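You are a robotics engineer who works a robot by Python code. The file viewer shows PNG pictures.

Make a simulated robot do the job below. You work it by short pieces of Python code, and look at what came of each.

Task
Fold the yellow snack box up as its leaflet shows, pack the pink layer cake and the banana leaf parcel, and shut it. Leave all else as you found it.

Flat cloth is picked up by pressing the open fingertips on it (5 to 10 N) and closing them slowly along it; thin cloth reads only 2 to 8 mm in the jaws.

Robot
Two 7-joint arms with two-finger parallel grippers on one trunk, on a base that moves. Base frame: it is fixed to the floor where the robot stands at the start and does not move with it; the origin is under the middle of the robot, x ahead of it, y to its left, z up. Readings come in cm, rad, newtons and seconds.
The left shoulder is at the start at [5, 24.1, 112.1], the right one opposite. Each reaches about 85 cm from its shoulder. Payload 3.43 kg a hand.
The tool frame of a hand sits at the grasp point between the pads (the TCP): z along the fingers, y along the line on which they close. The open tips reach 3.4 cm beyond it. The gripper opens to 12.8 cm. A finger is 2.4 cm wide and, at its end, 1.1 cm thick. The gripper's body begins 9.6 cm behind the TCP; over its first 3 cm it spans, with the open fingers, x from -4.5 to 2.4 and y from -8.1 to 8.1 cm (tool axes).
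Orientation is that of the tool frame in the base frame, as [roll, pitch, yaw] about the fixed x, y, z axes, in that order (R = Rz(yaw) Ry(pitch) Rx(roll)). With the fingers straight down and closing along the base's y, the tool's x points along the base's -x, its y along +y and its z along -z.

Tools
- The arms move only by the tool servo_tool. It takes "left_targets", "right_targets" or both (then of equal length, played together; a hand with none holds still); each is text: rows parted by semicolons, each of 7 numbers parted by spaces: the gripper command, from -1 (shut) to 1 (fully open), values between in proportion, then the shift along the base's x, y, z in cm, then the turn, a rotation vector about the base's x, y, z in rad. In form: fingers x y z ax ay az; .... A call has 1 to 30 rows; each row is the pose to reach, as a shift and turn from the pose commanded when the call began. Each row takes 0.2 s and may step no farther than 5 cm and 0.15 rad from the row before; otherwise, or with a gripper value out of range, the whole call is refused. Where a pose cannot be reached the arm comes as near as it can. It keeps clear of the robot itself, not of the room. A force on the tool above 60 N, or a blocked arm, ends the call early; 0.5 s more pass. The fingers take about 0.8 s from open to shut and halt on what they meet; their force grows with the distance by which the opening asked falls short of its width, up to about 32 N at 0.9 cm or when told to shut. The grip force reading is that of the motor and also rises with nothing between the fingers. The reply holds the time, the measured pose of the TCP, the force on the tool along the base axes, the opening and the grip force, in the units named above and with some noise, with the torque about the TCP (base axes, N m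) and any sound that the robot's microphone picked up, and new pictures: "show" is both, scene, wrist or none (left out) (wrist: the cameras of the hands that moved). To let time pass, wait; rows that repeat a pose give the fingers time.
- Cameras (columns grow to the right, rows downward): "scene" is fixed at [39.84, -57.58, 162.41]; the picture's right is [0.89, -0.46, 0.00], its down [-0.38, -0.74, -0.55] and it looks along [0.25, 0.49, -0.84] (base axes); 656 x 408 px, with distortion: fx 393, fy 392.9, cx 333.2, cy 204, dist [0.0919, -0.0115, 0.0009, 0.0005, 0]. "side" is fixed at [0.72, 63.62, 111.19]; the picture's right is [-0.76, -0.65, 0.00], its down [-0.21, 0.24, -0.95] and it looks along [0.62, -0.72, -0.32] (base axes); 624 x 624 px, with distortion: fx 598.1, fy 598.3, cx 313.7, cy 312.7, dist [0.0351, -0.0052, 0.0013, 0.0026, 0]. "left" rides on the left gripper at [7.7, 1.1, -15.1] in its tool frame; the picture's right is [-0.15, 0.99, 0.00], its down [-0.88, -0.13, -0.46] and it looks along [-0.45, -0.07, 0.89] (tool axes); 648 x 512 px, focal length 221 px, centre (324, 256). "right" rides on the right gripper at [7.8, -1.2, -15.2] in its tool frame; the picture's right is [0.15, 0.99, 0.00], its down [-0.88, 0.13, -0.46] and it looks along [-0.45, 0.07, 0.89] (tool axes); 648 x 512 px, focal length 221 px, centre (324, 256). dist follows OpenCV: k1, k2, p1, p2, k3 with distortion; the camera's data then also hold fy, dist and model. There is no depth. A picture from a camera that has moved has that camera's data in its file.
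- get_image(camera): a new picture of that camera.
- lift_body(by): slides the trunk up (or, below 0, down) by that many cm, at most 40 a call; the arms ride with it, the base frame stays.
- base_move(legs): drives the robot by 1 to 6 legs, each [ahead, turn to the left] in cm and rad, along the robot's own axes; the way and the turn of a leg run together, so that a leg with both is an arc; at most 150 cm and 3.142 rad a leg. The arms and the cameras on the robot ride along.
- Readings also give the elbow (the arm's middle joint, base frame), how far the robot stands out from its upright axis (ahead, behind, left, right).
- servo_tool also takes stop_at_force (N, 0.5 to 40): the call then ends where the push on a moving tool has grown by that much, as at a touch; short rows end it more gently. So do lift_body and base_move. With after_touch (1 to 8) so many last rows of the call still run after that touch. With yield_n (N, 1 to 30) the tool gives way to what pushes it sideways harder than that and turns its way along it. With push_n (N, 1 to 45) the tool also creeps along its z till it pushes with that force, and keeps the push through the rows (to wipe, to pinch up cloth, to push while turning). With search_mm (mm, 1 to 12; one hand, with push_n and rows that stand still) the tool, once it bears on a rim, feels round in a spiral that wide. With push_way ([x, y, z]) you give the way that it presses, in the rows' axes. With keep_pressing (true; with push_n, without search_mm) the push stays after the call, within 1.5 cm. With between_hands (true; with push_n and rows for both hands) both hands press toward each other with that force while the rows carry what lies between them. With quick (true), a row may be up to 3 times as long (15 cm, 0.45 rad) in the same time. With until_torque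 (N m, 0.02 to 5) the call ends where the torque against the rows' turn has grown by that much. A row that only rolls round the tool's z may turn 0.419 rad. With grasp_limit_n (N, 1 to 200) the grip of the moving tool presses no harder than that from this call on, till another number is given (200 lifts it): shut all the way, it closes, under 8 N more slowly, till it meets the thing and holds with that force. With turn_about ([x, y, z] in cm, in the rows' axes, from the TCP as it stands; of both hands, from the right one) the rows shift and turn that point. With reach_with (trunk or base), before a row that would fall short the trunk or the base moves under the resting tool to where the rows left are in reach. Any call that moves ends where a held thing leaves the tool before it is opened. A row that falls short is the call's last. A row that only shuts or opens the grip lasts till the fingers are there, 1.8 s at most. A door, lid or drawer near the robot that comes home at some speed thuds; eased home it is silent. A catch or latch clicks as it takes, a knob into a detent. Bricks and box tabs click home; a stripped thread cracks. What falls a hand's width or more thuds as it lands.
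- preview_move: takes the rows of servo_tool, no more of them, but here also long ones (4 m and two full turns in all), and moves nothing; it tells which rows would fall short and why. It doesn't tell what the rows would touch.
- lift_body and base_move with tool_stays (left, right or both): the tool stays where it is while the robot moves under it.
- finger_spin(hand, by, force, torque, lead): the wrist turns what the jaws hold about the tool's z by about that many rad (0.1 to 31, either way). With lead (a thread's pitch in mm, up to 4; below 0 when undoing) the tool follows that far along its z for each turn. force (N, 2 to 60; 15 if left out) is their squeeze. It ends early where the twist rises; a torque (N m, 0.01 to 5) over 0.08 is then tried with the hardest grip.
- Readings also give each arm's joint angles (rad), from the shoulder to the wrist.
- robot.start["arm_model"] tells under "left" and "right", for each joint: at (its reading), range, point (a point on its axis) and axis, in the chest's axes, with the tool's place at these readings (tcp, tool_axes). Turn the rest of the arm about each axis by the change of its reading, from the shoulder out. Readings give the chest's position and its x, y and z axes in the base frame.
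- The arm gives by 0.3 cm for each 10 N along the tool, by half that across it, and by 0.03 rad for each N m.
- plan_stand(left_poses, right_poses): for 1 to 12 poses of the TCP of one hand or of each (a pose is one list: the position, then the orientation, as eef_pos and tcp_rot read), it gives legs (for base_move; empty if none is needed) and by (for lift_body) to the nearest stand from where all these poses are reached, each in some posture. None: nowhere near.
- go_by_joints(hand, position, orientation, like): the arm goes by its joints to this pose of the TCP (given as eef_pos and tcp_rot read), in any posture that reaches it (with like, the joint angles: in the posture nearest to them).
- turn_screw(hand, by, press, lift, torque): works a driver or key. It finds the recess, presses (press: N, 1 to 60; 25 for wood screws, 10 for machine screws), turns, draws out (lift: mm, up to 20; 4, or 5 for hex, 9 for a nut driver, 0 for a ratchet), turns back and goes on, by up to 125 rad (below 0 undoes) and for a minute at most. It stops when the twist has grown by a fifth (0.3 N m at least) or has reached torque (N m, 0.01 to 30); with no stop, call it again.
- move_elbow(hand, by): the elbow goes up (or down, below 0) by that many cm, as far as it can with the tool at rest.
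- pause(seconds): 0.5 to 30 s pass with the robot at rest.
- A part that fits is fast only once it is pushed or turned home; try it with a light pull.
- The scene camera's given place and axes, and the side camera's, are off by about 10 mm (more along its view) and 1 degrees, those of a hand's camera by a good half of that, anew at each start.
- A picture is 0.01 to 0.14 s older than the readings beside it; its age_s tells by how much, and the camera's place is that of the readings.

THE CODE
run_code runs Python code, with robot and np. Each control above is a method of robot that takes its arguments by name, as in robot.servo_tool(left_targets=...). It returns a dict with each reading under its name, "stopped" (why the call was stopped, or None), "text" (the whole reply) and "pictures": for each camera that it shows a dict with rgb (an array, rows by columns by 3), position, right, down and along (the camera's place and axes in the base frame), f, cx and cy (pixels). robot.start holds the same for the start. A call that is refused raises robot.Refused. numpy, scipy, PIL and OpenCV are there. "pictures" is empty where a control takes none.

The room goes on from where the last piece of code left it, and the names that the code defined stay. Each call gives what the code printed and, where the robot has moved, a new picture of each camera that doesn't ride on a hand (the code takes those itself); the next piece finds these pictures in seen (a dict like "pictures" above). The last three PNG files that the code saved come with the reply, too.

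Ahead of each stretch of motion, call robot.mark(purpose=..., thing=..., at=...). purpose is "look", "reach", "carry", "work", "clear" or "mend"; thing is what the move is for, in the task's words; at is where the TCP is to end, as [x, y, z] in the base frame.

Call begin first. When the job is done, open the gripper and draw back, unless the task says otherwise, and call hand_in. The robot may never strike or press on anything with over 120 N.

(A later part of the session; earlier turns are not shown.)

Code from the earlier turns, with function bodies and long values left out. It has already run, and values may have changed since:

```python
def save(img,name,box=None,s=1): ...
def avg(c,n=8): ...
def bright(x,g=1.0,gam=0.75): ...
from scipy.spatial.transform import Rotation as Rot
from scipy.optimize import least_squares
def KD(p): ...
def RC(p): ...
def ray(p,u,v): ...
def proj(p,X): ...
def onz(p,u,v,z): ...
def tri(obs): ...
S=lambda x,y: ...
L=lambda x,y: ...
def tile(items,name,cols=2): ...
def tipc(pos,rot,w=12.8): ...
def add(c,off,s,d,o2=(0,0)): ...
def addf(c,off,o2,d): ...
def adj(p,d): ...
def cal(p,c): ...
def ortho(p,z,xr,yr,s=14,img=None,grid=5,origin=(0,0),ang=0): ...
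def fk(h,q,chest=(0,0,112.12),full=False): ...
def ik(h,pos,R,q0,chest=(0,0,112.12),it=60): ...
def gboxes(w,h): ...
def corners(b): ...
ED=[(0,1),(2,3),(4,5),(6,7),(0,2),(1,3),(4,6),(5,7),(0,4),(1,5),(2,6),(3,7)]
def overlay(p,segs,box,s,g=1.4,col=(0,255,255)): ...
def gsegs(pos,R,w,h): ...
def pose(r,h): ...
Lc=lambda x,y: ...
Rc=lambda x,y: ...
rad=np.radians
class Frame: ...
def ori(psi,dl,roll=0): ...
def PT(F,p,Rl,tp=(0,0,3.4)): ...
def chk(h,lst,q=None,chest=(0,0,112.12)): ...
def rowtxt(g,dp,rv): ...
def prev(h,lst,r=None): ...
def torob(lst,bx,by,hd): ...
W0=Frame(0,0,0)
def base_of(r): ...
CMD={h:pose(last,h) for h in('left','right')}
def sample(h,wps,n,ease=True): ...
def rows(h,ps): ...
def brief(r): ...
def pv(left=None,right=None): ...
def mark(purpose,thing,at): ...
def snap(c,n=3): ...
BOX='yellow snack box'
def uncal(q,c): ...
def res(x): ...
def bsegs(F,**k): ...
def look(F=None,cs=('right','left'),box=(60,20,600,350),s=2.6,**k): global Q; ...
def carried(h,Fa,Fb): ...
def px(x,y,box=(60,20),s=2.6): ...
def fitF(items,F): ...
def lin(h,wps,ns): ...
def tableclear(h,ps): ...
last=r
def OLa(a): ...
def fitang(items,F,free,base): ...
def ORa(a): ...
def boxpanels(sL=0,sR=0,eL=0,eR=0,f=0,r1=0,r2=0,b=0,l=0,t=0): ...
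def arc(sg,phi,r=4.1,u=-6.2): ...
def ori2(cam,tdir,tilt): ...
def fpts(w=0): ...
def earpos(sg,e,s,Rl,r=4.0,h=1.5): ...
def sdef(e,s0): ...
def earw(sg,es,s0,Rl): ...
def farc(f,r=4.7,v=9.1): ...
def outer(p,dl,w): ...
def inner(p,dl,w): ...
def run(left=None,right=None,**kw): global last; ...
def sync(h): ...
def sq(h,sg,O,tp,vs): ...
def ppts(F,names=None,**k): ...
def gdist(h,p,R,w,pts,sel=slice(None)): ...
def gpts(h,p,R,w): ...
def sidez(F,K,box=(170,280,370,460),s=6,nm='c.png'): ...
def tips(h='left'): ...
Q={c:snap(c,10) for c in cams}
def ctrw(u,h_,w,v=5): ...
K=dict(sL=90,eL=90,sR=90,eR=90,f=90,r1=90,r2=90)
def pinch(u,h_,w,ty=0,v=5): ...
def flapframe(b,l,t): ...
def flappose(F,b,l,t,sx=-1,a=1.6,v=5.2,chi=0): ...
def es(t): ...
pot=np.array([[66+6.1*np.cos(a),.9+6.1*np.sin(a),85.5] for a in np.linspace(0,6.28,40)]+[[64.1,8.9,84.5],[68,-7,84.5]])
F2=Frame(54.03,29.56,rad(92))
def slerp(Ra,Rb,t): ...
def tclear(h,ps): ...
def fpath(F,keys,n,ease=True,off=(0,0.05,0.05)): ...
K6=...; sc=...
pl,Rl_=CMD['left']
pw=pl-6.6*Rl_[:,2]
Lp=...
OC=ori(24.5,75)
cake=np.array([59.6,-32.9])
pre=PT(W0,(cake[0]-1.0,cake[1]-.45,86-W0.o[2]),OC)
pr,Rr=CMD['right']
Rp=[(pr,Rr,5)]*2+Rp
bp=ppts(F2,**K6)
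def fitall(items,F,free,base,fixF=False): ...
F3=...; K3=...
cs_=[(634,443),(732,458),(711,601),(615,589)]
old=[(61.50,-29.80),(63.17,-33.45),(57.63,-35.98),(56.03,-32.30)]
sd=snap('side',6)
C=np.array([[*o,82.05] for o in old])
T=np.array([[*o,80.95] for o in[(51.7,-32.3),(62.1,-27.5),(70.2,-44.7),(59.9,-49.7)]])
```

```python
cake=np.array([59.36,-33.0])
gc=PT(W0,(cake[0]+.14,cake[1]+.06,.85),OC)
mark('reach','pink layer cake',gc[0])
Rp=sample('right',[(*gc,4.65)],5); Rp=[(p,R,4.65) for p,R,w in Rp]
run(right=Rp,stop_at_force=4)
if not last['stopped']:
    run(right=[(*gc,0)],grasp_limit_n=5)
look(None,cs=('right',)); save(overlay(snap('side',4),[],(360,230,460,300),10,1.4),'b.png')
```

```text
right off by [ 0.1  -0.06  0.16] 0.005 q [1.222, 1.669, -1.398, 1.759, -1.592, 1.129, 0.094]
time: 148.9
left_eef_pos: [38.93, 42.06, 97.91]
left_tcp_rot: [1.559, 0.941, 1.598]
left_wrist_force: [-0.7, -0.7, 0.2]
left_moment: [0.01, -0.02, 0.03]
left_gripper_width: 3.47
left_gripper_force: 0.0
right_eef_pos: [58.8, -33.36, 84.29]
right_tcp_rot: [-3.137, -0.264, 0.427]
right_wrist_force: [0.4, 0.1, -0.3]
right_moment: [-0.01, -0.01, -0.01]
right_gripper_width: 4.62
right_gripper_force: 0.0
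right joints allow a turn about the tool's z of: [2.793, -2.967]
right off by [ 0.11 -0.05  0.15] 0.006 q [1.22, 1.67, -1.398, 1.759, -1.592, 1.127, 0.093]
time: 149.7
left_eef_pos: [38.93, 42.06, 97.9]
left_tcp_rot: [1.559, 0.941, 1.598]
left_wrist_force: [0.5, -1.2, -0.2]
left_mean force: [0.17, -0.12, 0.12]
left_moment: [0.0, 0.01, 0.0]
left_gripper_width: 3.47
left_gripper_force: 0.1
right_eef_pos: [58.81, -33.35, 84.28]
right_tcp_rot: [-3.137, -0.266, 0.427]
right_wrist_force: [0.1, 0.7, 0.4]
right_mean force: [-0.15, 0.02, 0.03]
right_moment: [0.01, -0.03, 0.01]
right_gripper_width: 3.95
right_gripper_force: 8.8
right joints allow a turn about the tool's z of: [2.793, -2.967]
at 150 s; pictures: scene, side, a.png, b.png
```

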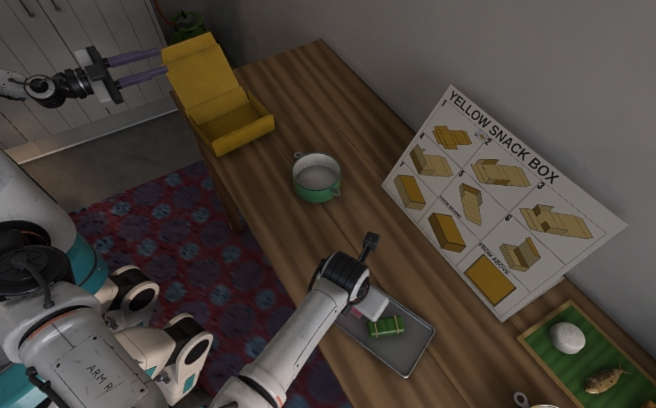

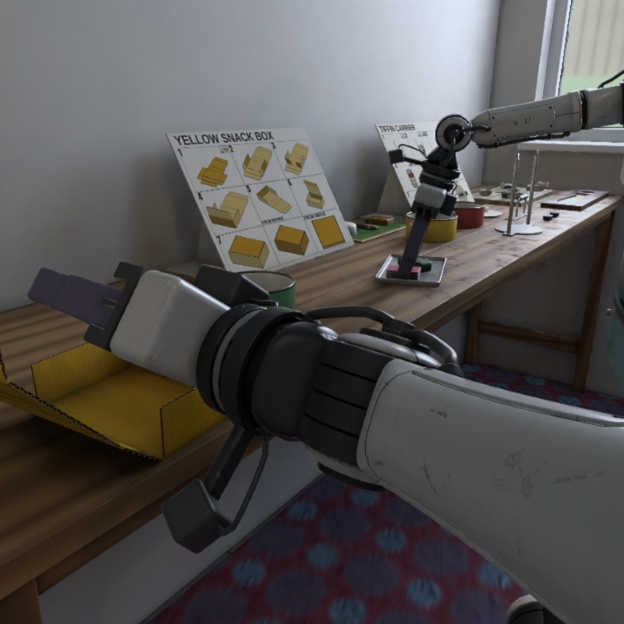

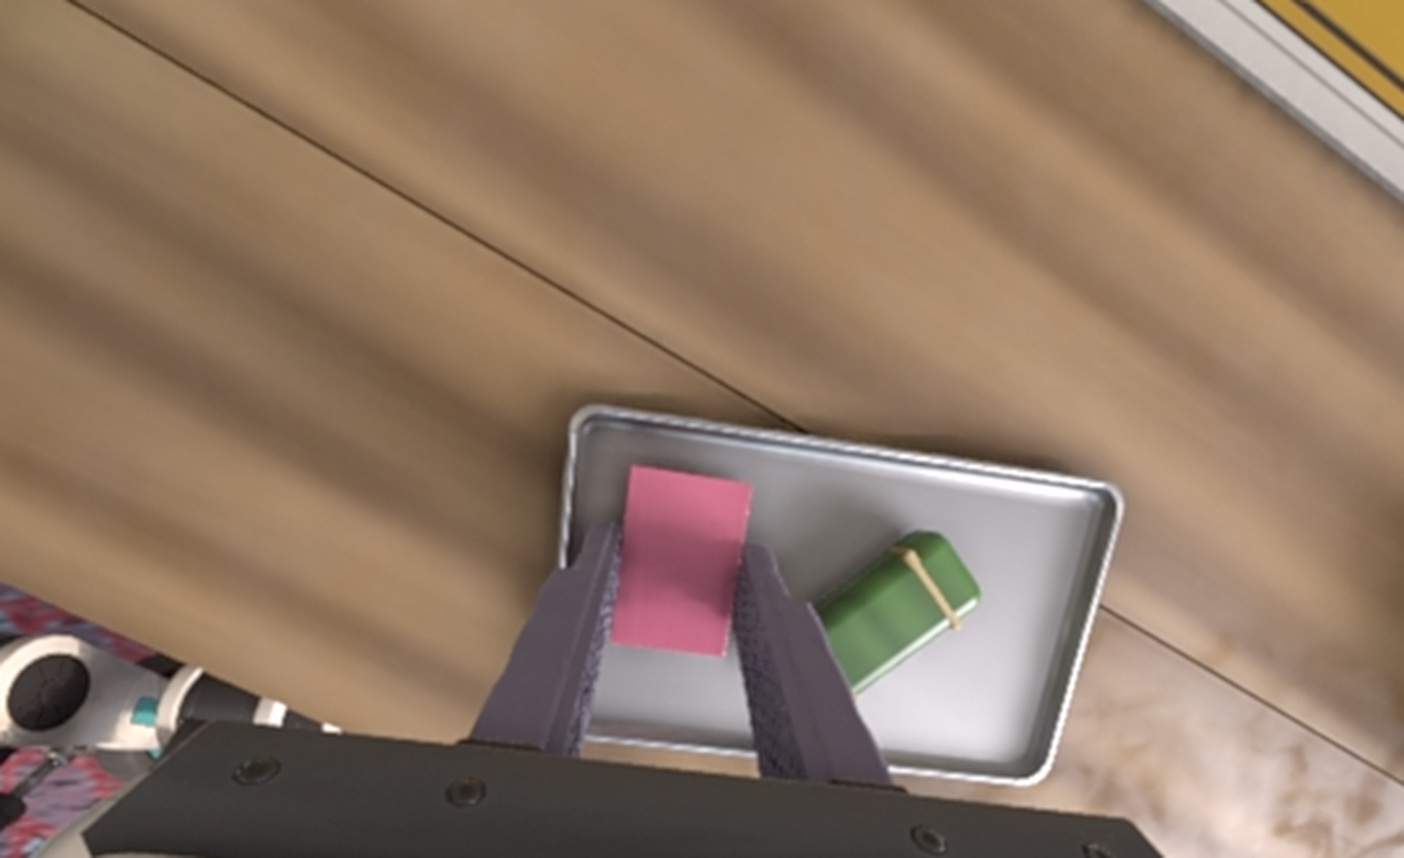

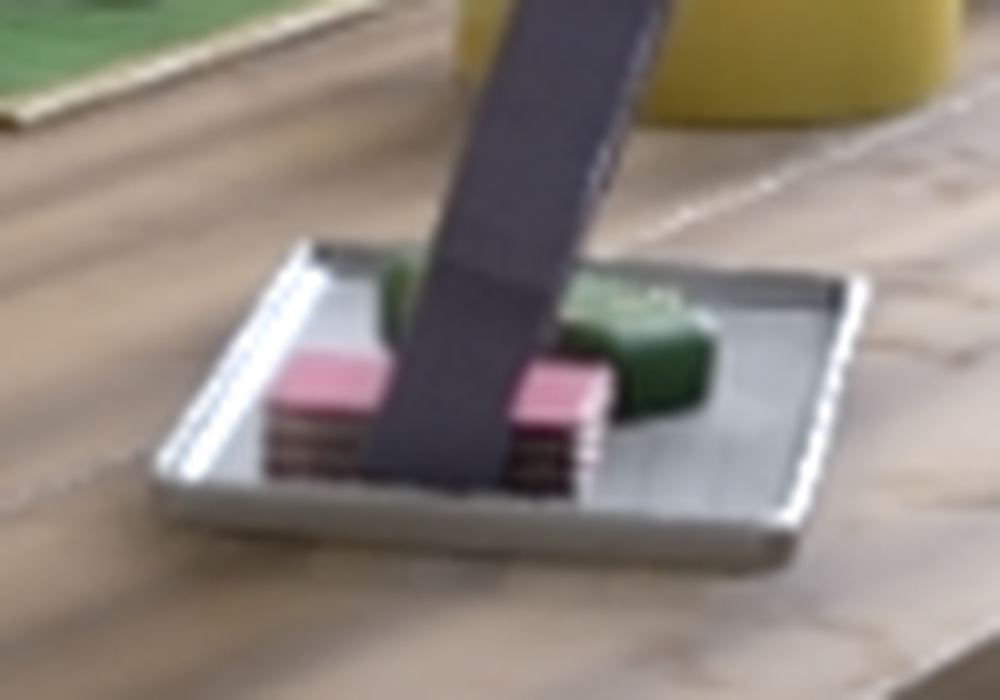

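```python
pr,Rr=CMD['right']
plc=PT(F3,(1.0,3.6,.75),ori(0,75))
Rp=sample('right',[(pr+[0,0.2,4],slerp(Rr,plc[1],.02),0),(np.array([53,-5,94.]),slerp(Rr,plc[1],.5),0),(plc[0]+[0.8,-4.5,8],slerp(Rr,plc[1],.97),0),(plc[0]+[0,0,4.5],plc[1],0),(plc[0]+[0,0,1.0],plc[1],0)],22)
bp=ppts(F3,**K3); gl=gpts('left',*CMD['left'],3.5)
print(min(gdist('right',*b,bp).min() for b in Rp),min(gdist('right',*b,pot).min() for b in Rp),min(gdist('right',*b,gl).min() for b in Rp))
print(np.round([F3.l(p+3.4*R[:,2]) for p,R,w in Rp[-9:]],1))
if pv(right=Rp):
    mark('carry','pink layer cake',plc[0]); run(right=Rp)
    look(F3,**K3)
```

```text
1.5 7.8 6.9
[[-17.8   4.5  10.2]
 [-13.9   4.1   9.9]
 [-10.2   3.9   9.6]
 [ -6.9   3.6   9.2]
 [ -4.    3.5   8.8]
 [ -1.1   3.5   7.7]
 [  0.9   3.6   5.7]
 [  1.    3.6   3.8]
 [  1.    3.6   1.8]]
preview: every row is in reach
Traceback (most recent call last):
  File "code77", line 8, in <module>
    mark('carry','pink layer cake',plc[0]); run(right=Rp)
                                            ~~~^^^^^^^^^^
  File "code37", line 5, in run
    r=robot.servo_tool(**{h+'_targets':rows(h,ps) for h,ps in D.items()},**kw); last=r
Refused: row 9 steps farther than a row can; nothing moved
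at 150 s; pictures: scene, side
```

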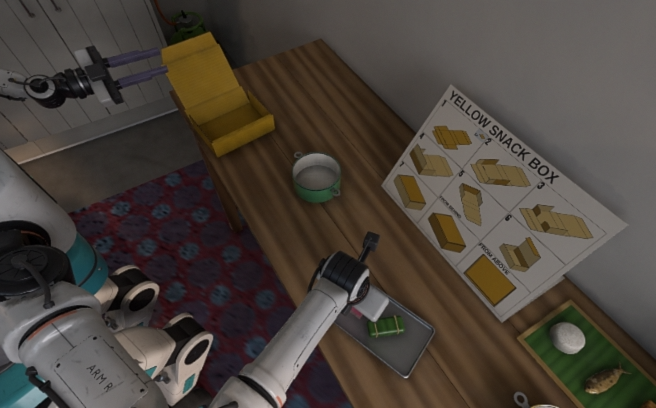

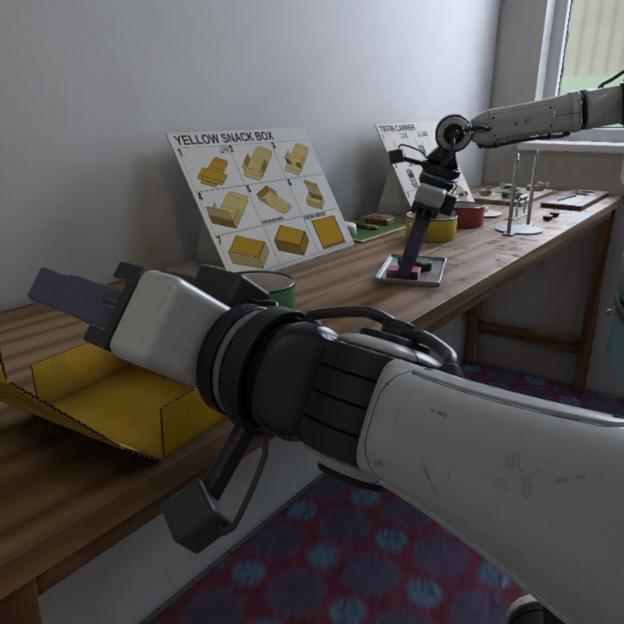

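```python
def okrows(h,ps):
    P=[CMD[h]]+[a[:2] for a in ps]
    return all(np.linalg.norm(a[0]-b[0])<4.9 and Rot.from_matrix(a[1]@b[1].T).magnitude()<.147 for a,b in zip(P[:-1],P[1:]))
def auto(h,wps,n0=3):
    for n in range(n0,40):
        ps=sample(h,wps,n)
        if okrows(h,ps): return ps
Rp=auto('right',[(pr+[0,0.2,4],slerp(Rr,plc[1],.02),0),(np.array([53,-5,94.]),slerp(Rr,plc[1],.5),0),(plc[0]+[0.8,-4.5,8],slerp(Rr,plc[1],.97),0),(plc[0]+[0,0,4.5],plc[1],0),(plc[0]+[0,0,1.0],plc[1],0)],24)
mark('carry','pink layer cake',plc[0]); run(right=Rp)
look(F3,**K3)
```

```text
right off by [-0.21  0.1   0.04] 0.007 q [1.421, -0.005, -1.396, 0.913, -1.684, 1.374, -0.422]
time: 155.0
left_eef_pos: [38.94, 42.05, 97.96]
left_tcp_rot: [1.56, 0.937, 1.595]
left_wrist_force: [-0.4, 0.0, 0.2]
left_moment: [0.02, 0.02, -0.01]
left_gripper_width: 3.47
left_gripper_force: 0.1
right_eef_pos: [49.68, 29.21, 85.17]
right_tcp_rot: [-3.135, -0.265, 1.734]
right_wrist_force: [0.1, -0.1, -0.4]
right_moment: [0.02, 0.02, -0.02]
right_gripper_width: 3.95
right_gripper_force: 6.9
right joints allow a turn about the tool's z of: [3.491, -2.443]
at 155 s; pictures: scene, side, a.png, b.png
```

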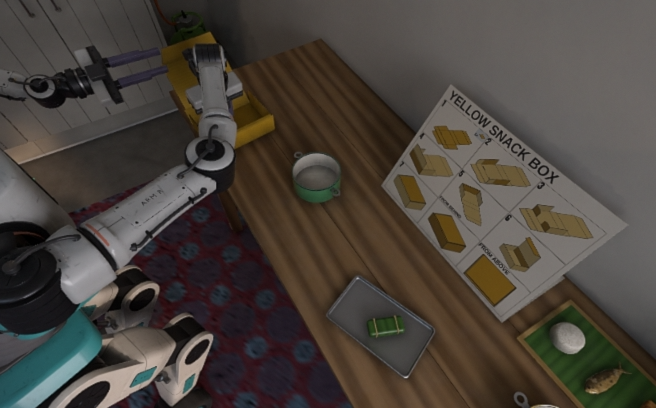

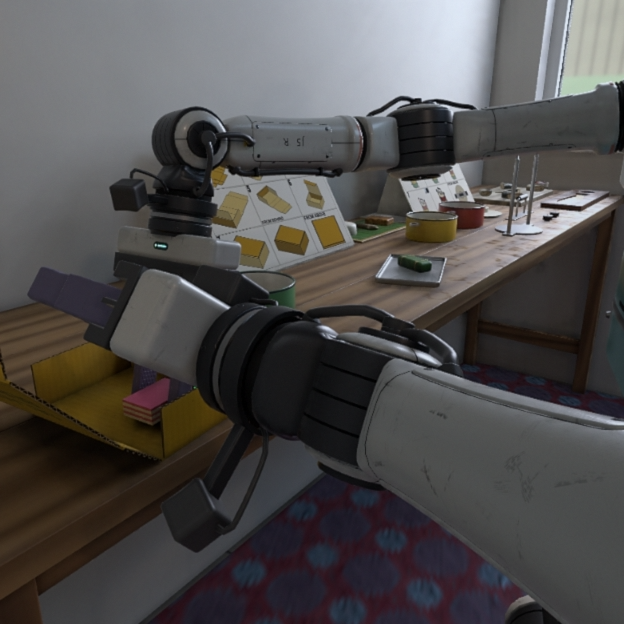

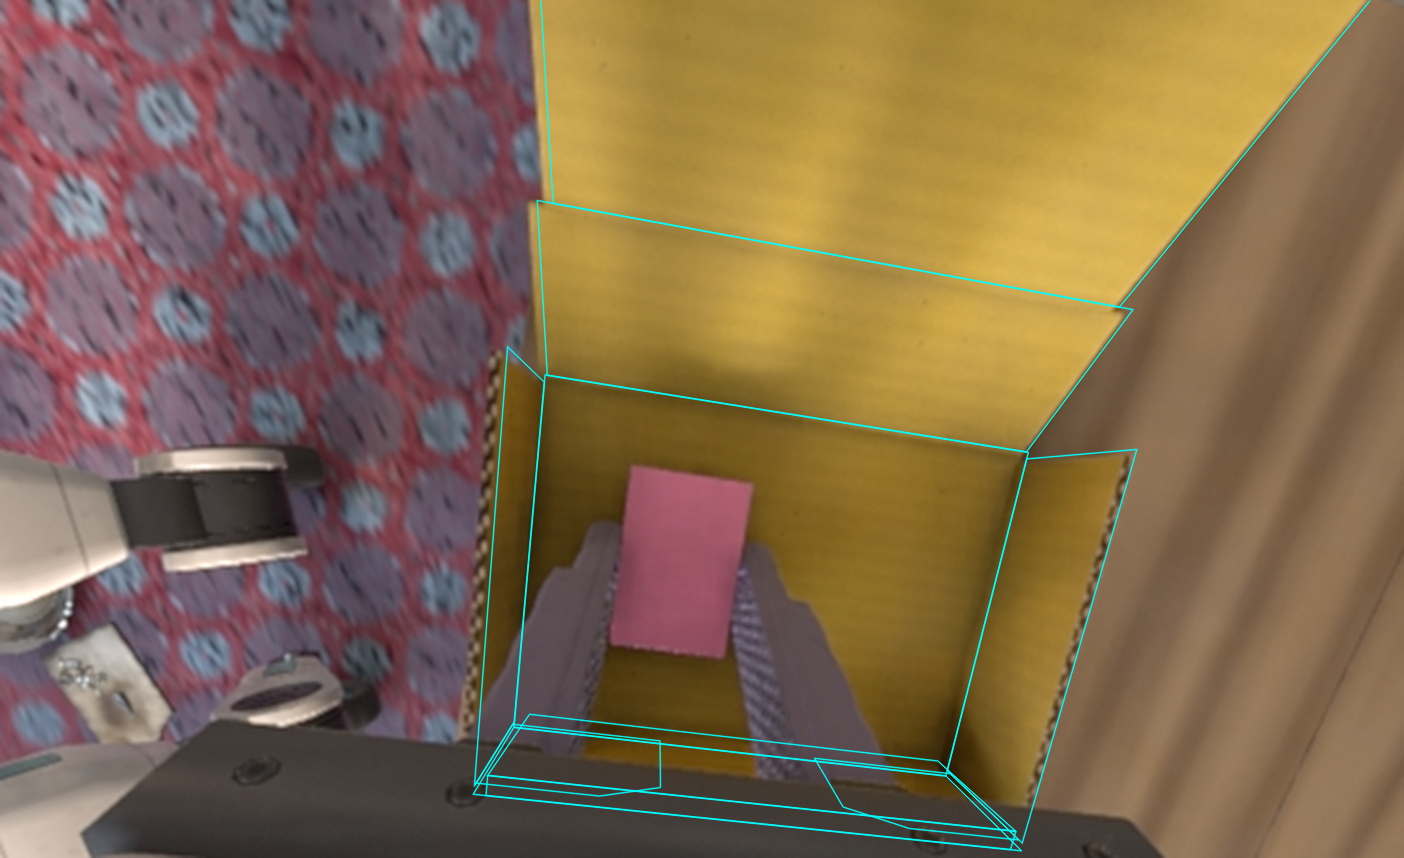

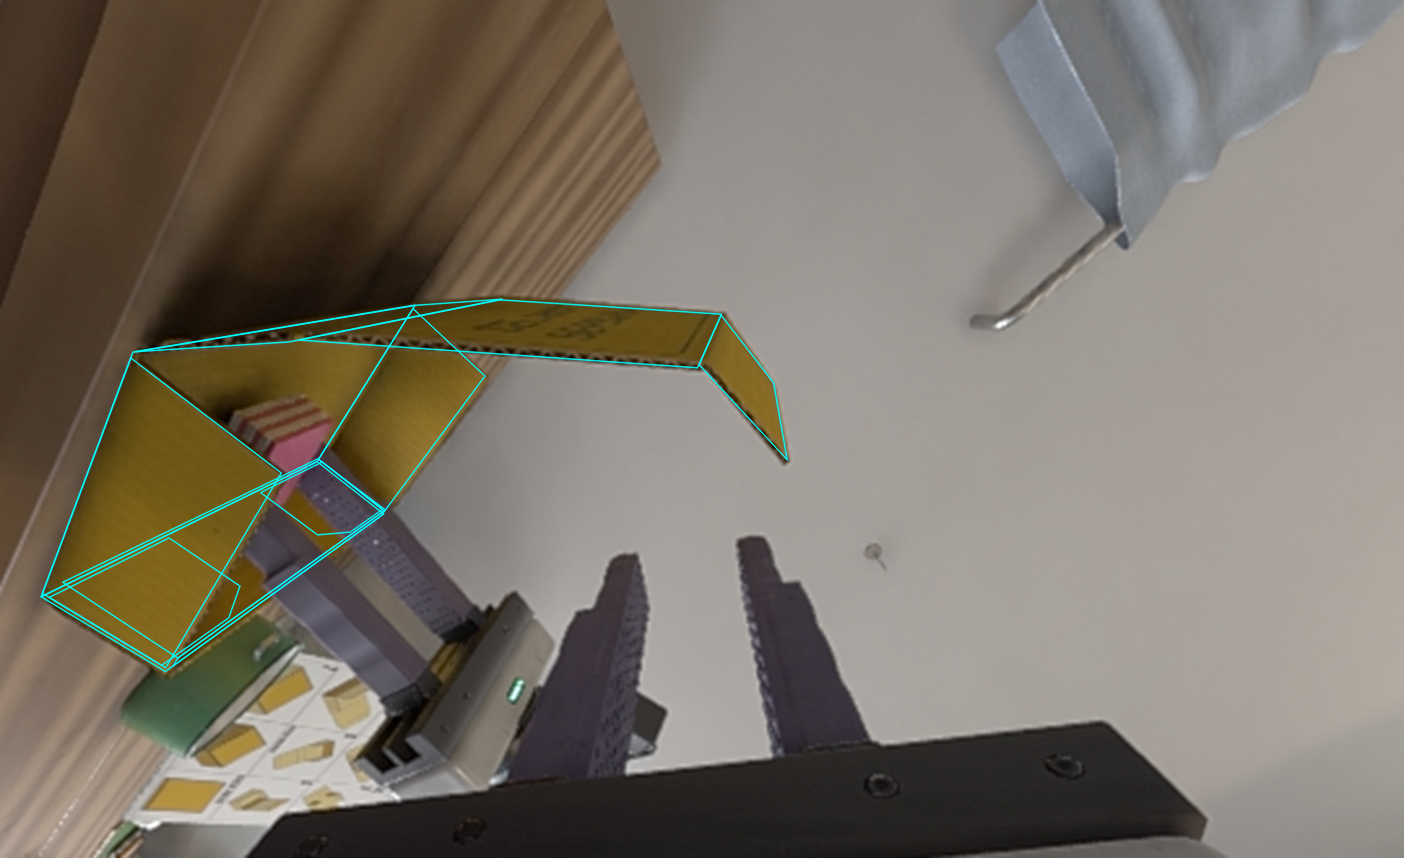

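```python
pr,Rr=CMD['right']
run(right=[(pr-[0,0,d],Rr,0) for d in(.4,.7,.9,1.0)],stop_at_force=1.5)
pr,Rr=CMD['right']
run(right=[(pr,Rr,5.1)])
for dl in(65,62,58):
    pv(right=[(*PT(W0,(61.3,-40,1.1),ori(-18,dl)),5),(*PT(F3,(1.0,-3.2,8),ori(0,dl)),5),(*PT(F3,(1.0,-3.2,1),ori(0,dl)),5)])
sc=snap('scene',6); sd=snap('side',6)
FP=Frame(61.45,-39.95,rad(-18))
def cub(F,a,b,z0,z1):
    c=corners(((-a,a),(-b,b),(z0,z1))); c=F.w(c); return [(c[i],c[j]) for i,j in ED]
sg=cub(FP,3.6,1.55,.1,2.2)
tile([(overlay(sc,sg,(355,305,415,350),12,1.4),(0,0,720,540),1),(overlay(sd,sg,(385,240,445,285),12,1.4),(0,0,720,540),1)],'a.png')
```

```text
right off by [0.01 0.1  0.11] 0.007 q [1.405, -0.005, -1.403, 0.906, -1.691, 1.358, -0.431]
time: 156.1
left_eef_pos: [38.94, 42.05, 97.94]
left_tcp_rot: [1.558, 0.94, 1.597]
left_wrist_force: [-0.3, 0.0, 0.0]
left_moment: [0.01, 0.01, 0.01]
left_gripper_width: 3.47
left_gripper_force: 0.0
right_eef_pos: [49.9, 29.21, 84.24]
right_tcp_rot: [-3.136, -0.266, 1.736]
right_wrist_force: [-0.2, -0.2, -1.3]
right_moment: [-0.01, -0.02, 0.02]
right_gripper_width: 3.95
right_gripper_force: 6.7
right joints allow a turn about the tool's z of: [3.491, -2.443]
right off by [0.01 0.1  0.1 ] 0.007 q [1.405, -0.005, -1.403, 0.906, -1.691, 1.358, -0.431]
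time: 156.9
left_eef_pos: [38.94, 42.05, 97.94]
left_tcp_rot: [1.558, 0.94, 1.597]
left_wrist_force: [0.2, -0.2, 0.5]
left_mean force: [-0.25, 0.18, -0.09]
left_moment: [0.0, 0.04, -0.01]
left_gripper_width: 3.47
left_gripper_force: 0.0
right_eef_pos: [49.9, 29.21, 84.23]
right_tcp_rot: [-3.136, -0.266, 1.736]
right_wrist_force: [-0.6, 0.3, 0.7]
right_mean force: [0.03, 0.17, -0.33]
right_moment: [0.01, 0.01, 0.0]
right_gripper_width: 5.06
right_gripper_force: 0.0
right joints allow a turn about the tool's z of: [3.491, -2.443]
preview: every row is in reach
preview: every row is in reach
preview: every row is in reach
at 157 s; pictures: scene, side, a.png
```

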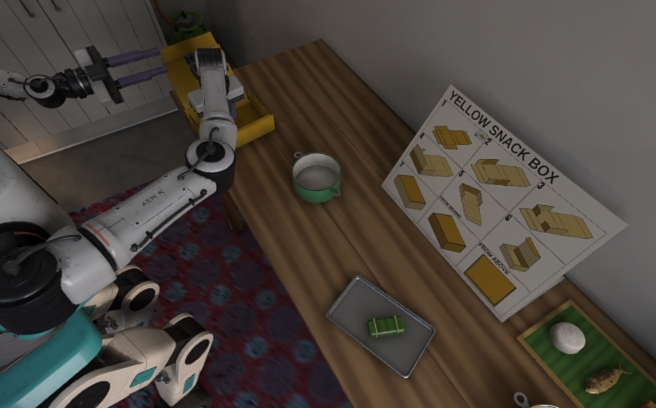

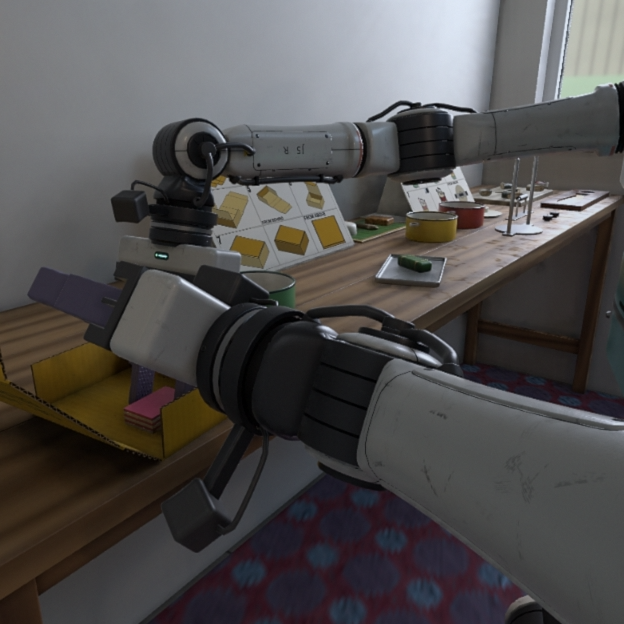

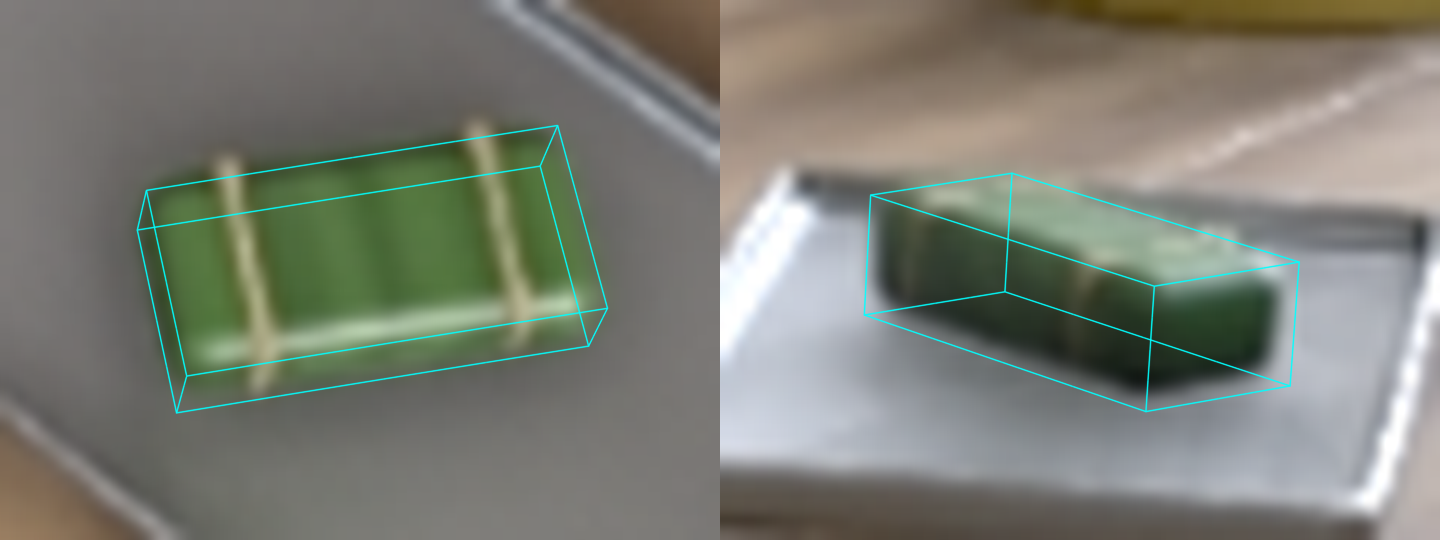

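```python
pr,Rr=CMD['right']
OP=ori(-18,65); gp=PT(W0,(61.25+.2,-39.97-.07,1.0),OP)
Rp=auto('right',[(pr+[0.1,-.6,4.5],Rr,5.1),(pr+[1,-5,8],slerp(Rr,OP,.04),5.1),(np.array([53,-6,93.5]),slerp(Rr,OP,.5),5.1),(gp[0]+[-1.2,2.5,6.5],slerp(Rr,OP,.96),5.1),(gp[0]+[-.4,.1,3],OP,5.1),(*gp,5.1)],24)
print(len(Rp),min(gdist('right',*b,bp).min() for b in Rp),min(gdist('right',*b,pot).min() for b in Rp),min(gdist('right',*b,gl).min() for b in Rp))
if pv(right=Rp):
    mark('reach','banana leaf parcel',gp[0]); run(right=Rp)
    look(F3,**K3)
```

```text
24 1.9 6.3 7.7
preview: every row is in reach
right off by [0.19 0.14 0.08] 0.005 q [1.201, 1.737, -1.447, 1.831, -1.941, 1.045, 0.976]
time: 162.1
left_eef_pos: [38.94, 42.05, 97.94]
left_tcp_rot: [1.558, 0.94, 1.597]
left_wrist_force: [0.2, 1.1, 0.4]
left_moment: [-0.03, 0.0, 0.02]
left_gripper_width: 3.47
left_gripper_force: 0.1
right_eef_pos: [60.27, -39.46, 84.16]
right_tcp_rot: [-3.136, -0.435, -0.316]
right_wrist_force: [-0.1, 0.8, -0.7]
right_moment: [-0.02, 0.0, 0.0]
right_gripper_width: 5.06
right_gripper_force: 0.1
right joints allow a turn about the tool's z of: [1.92, -4.014]
at 162 s; pictures: scene, side, a.png, b.png
```

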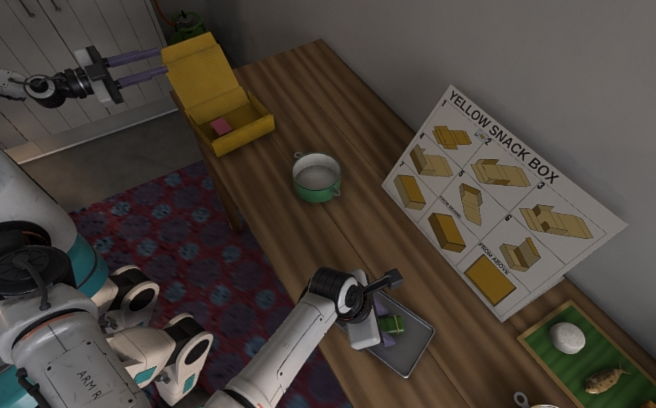

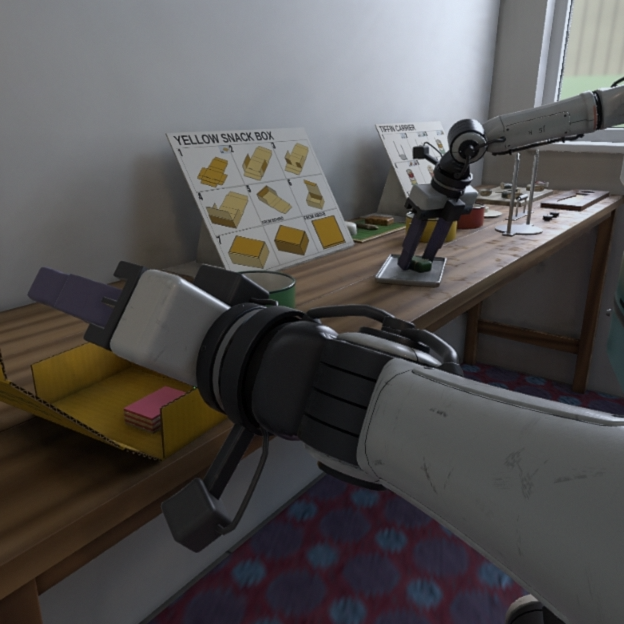

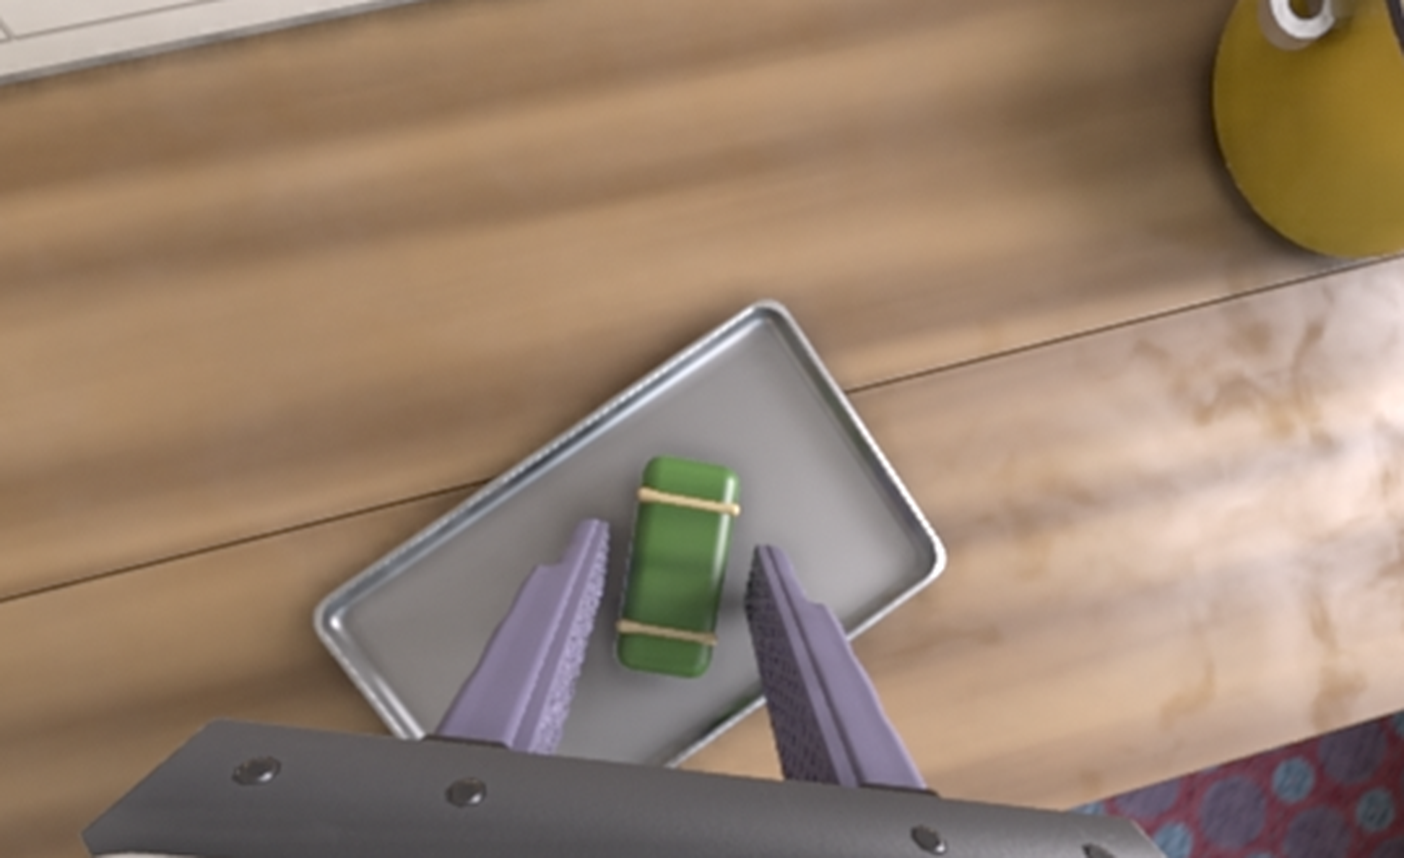

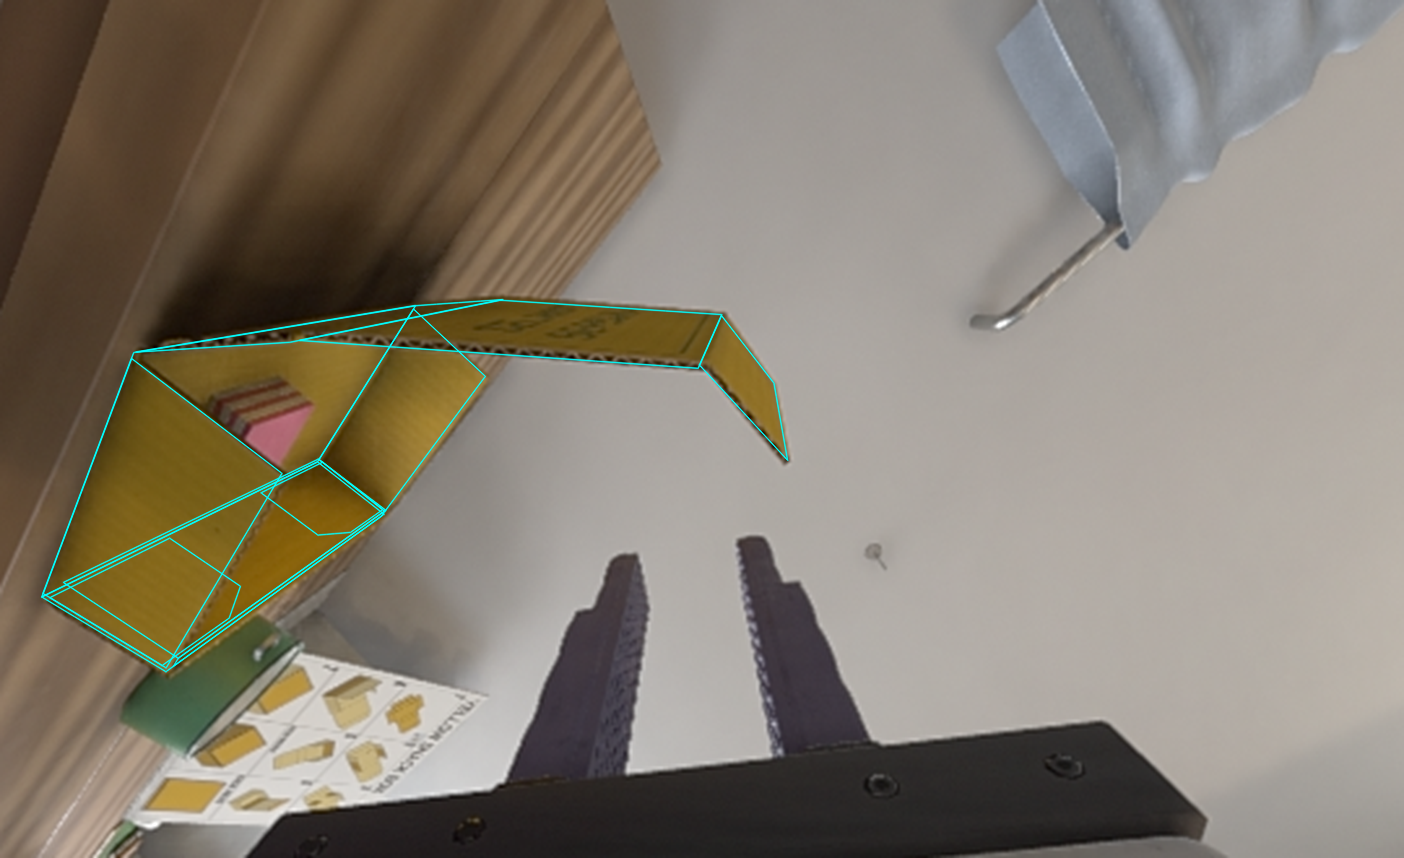

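```python
pr,Rr=CMD['right']
run(right=[(pr,Rr,0)],grasp_limit_n=5)
if 2.5<last['right_gripper_width']<3.8:
    plp=PT(F3,(1.5,-3.2,.85),ori(0,65))
    Rp=auto('right',[(pr+[0,0.2,4],slerp(Rr,plp[1],.02),0),(np.array([54,-7,94.]),slerp(Rr,plp[1],.55),0),(plp[0]+[0.3,-4.8,8],slerp(Rr,plp[1],.97),0),(plp[0]+[0,0,4.5],plp[1],0),(plp[0]+[0,0,1.0],plp[1],0)],25)
    A7,V7=1.6,4.6
    pg=flappose(F3,K3['b'],K3['l'],K3['t'],-1,A7,11)
    Lp=sample('left',[((CMD['left'][0]+pg[0])/2+[-.8,0,0],slerp(CMD['left'][1],pg[1],.5),3.5),(*pg,3.5)],10)
    Lp=[(*CMD['left'],3.5)]*(len(Rp)-16)+Lp+[Lp[-1]]*6
    print(len(Rp),min(gdist('right',*b,bp).min() for b in Rp),min(gdist('right',*b,pot).min() for b in Rp),min(gdist('left',*b,bp).min() for b in Lp),tclear('left',Lp))
    if pv(Lp,Rp) and min(gdist('left',*b,bp).min() for b in Lp)>1:
        mark('carry','banana leaf parcel',plp[0]); run(Lp,Rp)
        look(F3,**K3)
```

```text
right off by [0.1  0.12 0.02] 0.006 q [1.199, 1.738, -1.447, 1.838, -1.946, 1.044, 0.981]
time: 163.6
left_eef_pos: [38.94, 42.05, 97.94]
left_tcp_rot: [1.558, 0.94, 1.597]
left_wrist_force: [-0.4, -0.4, 0.1]
left_mean force: [0.03, -0.04, -0.24]
left_moment: [-0.02, 0.0, -0.02]
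left_gripper_width: 3.47
left_gripper_force: 0.2
right_eef_pos: [60.18, -39.48, 84.1]
right_tcp_rot: [-3.136, -0.437, -0.314]
right_wrist_force: [1.3, -0.3, -0.6]
right_mean force: [-0.07, 0.11, 0.17]
right_moment: [0.02, 0.01, 0.0]
right_gripper_width: 3.38
right_gripper_force: 4.5
right joints allow a turn about the tool's z of: [1.92, -4.014]
25 1.3 6.5 2.5 13.5
preview: every row is in reach
left off by [ 0.06 -0.03 -0.02] 0.008 q [0.859, 1.379, -1.484, 2.208, -0.958, -0.764, 2.136]
right off by [ 0.15  0.03 -0.05] 0.007 q [1.395, -0.059, -1.302, 0.545, -1.59, 1.241, -0.791]
time: 169.0
left_eef_pos: [36.12, 46.25, 94.66]
left_tcp_rot: [1.434, 1.538, 1.597]
left_wrist_force: [0.7, 0.3, -0.7]
left_moment: [-0.01, 0.04, 0.03]
left_gripper_width: 3.47
left_gripper_force: 0.0
right_eef_pos: [56.75, 30.21, 84.98]
right_tcp_rot: [-3.14, -0.441, 1.741]
right_wrist_force: [0.6, -0.5, -1.0]
right_moment: [-0.02, 0.01, -0.02]
right_gripper_width: 3.37
right_gripper_force: 5.0
left joints allow a turn about the tool's z of: [5.236, -0.873]
right joints allow a turn about the tool's z of: [3.665, -2.094]
at 169 s; pictures: scene, side, a.png, b.png
```

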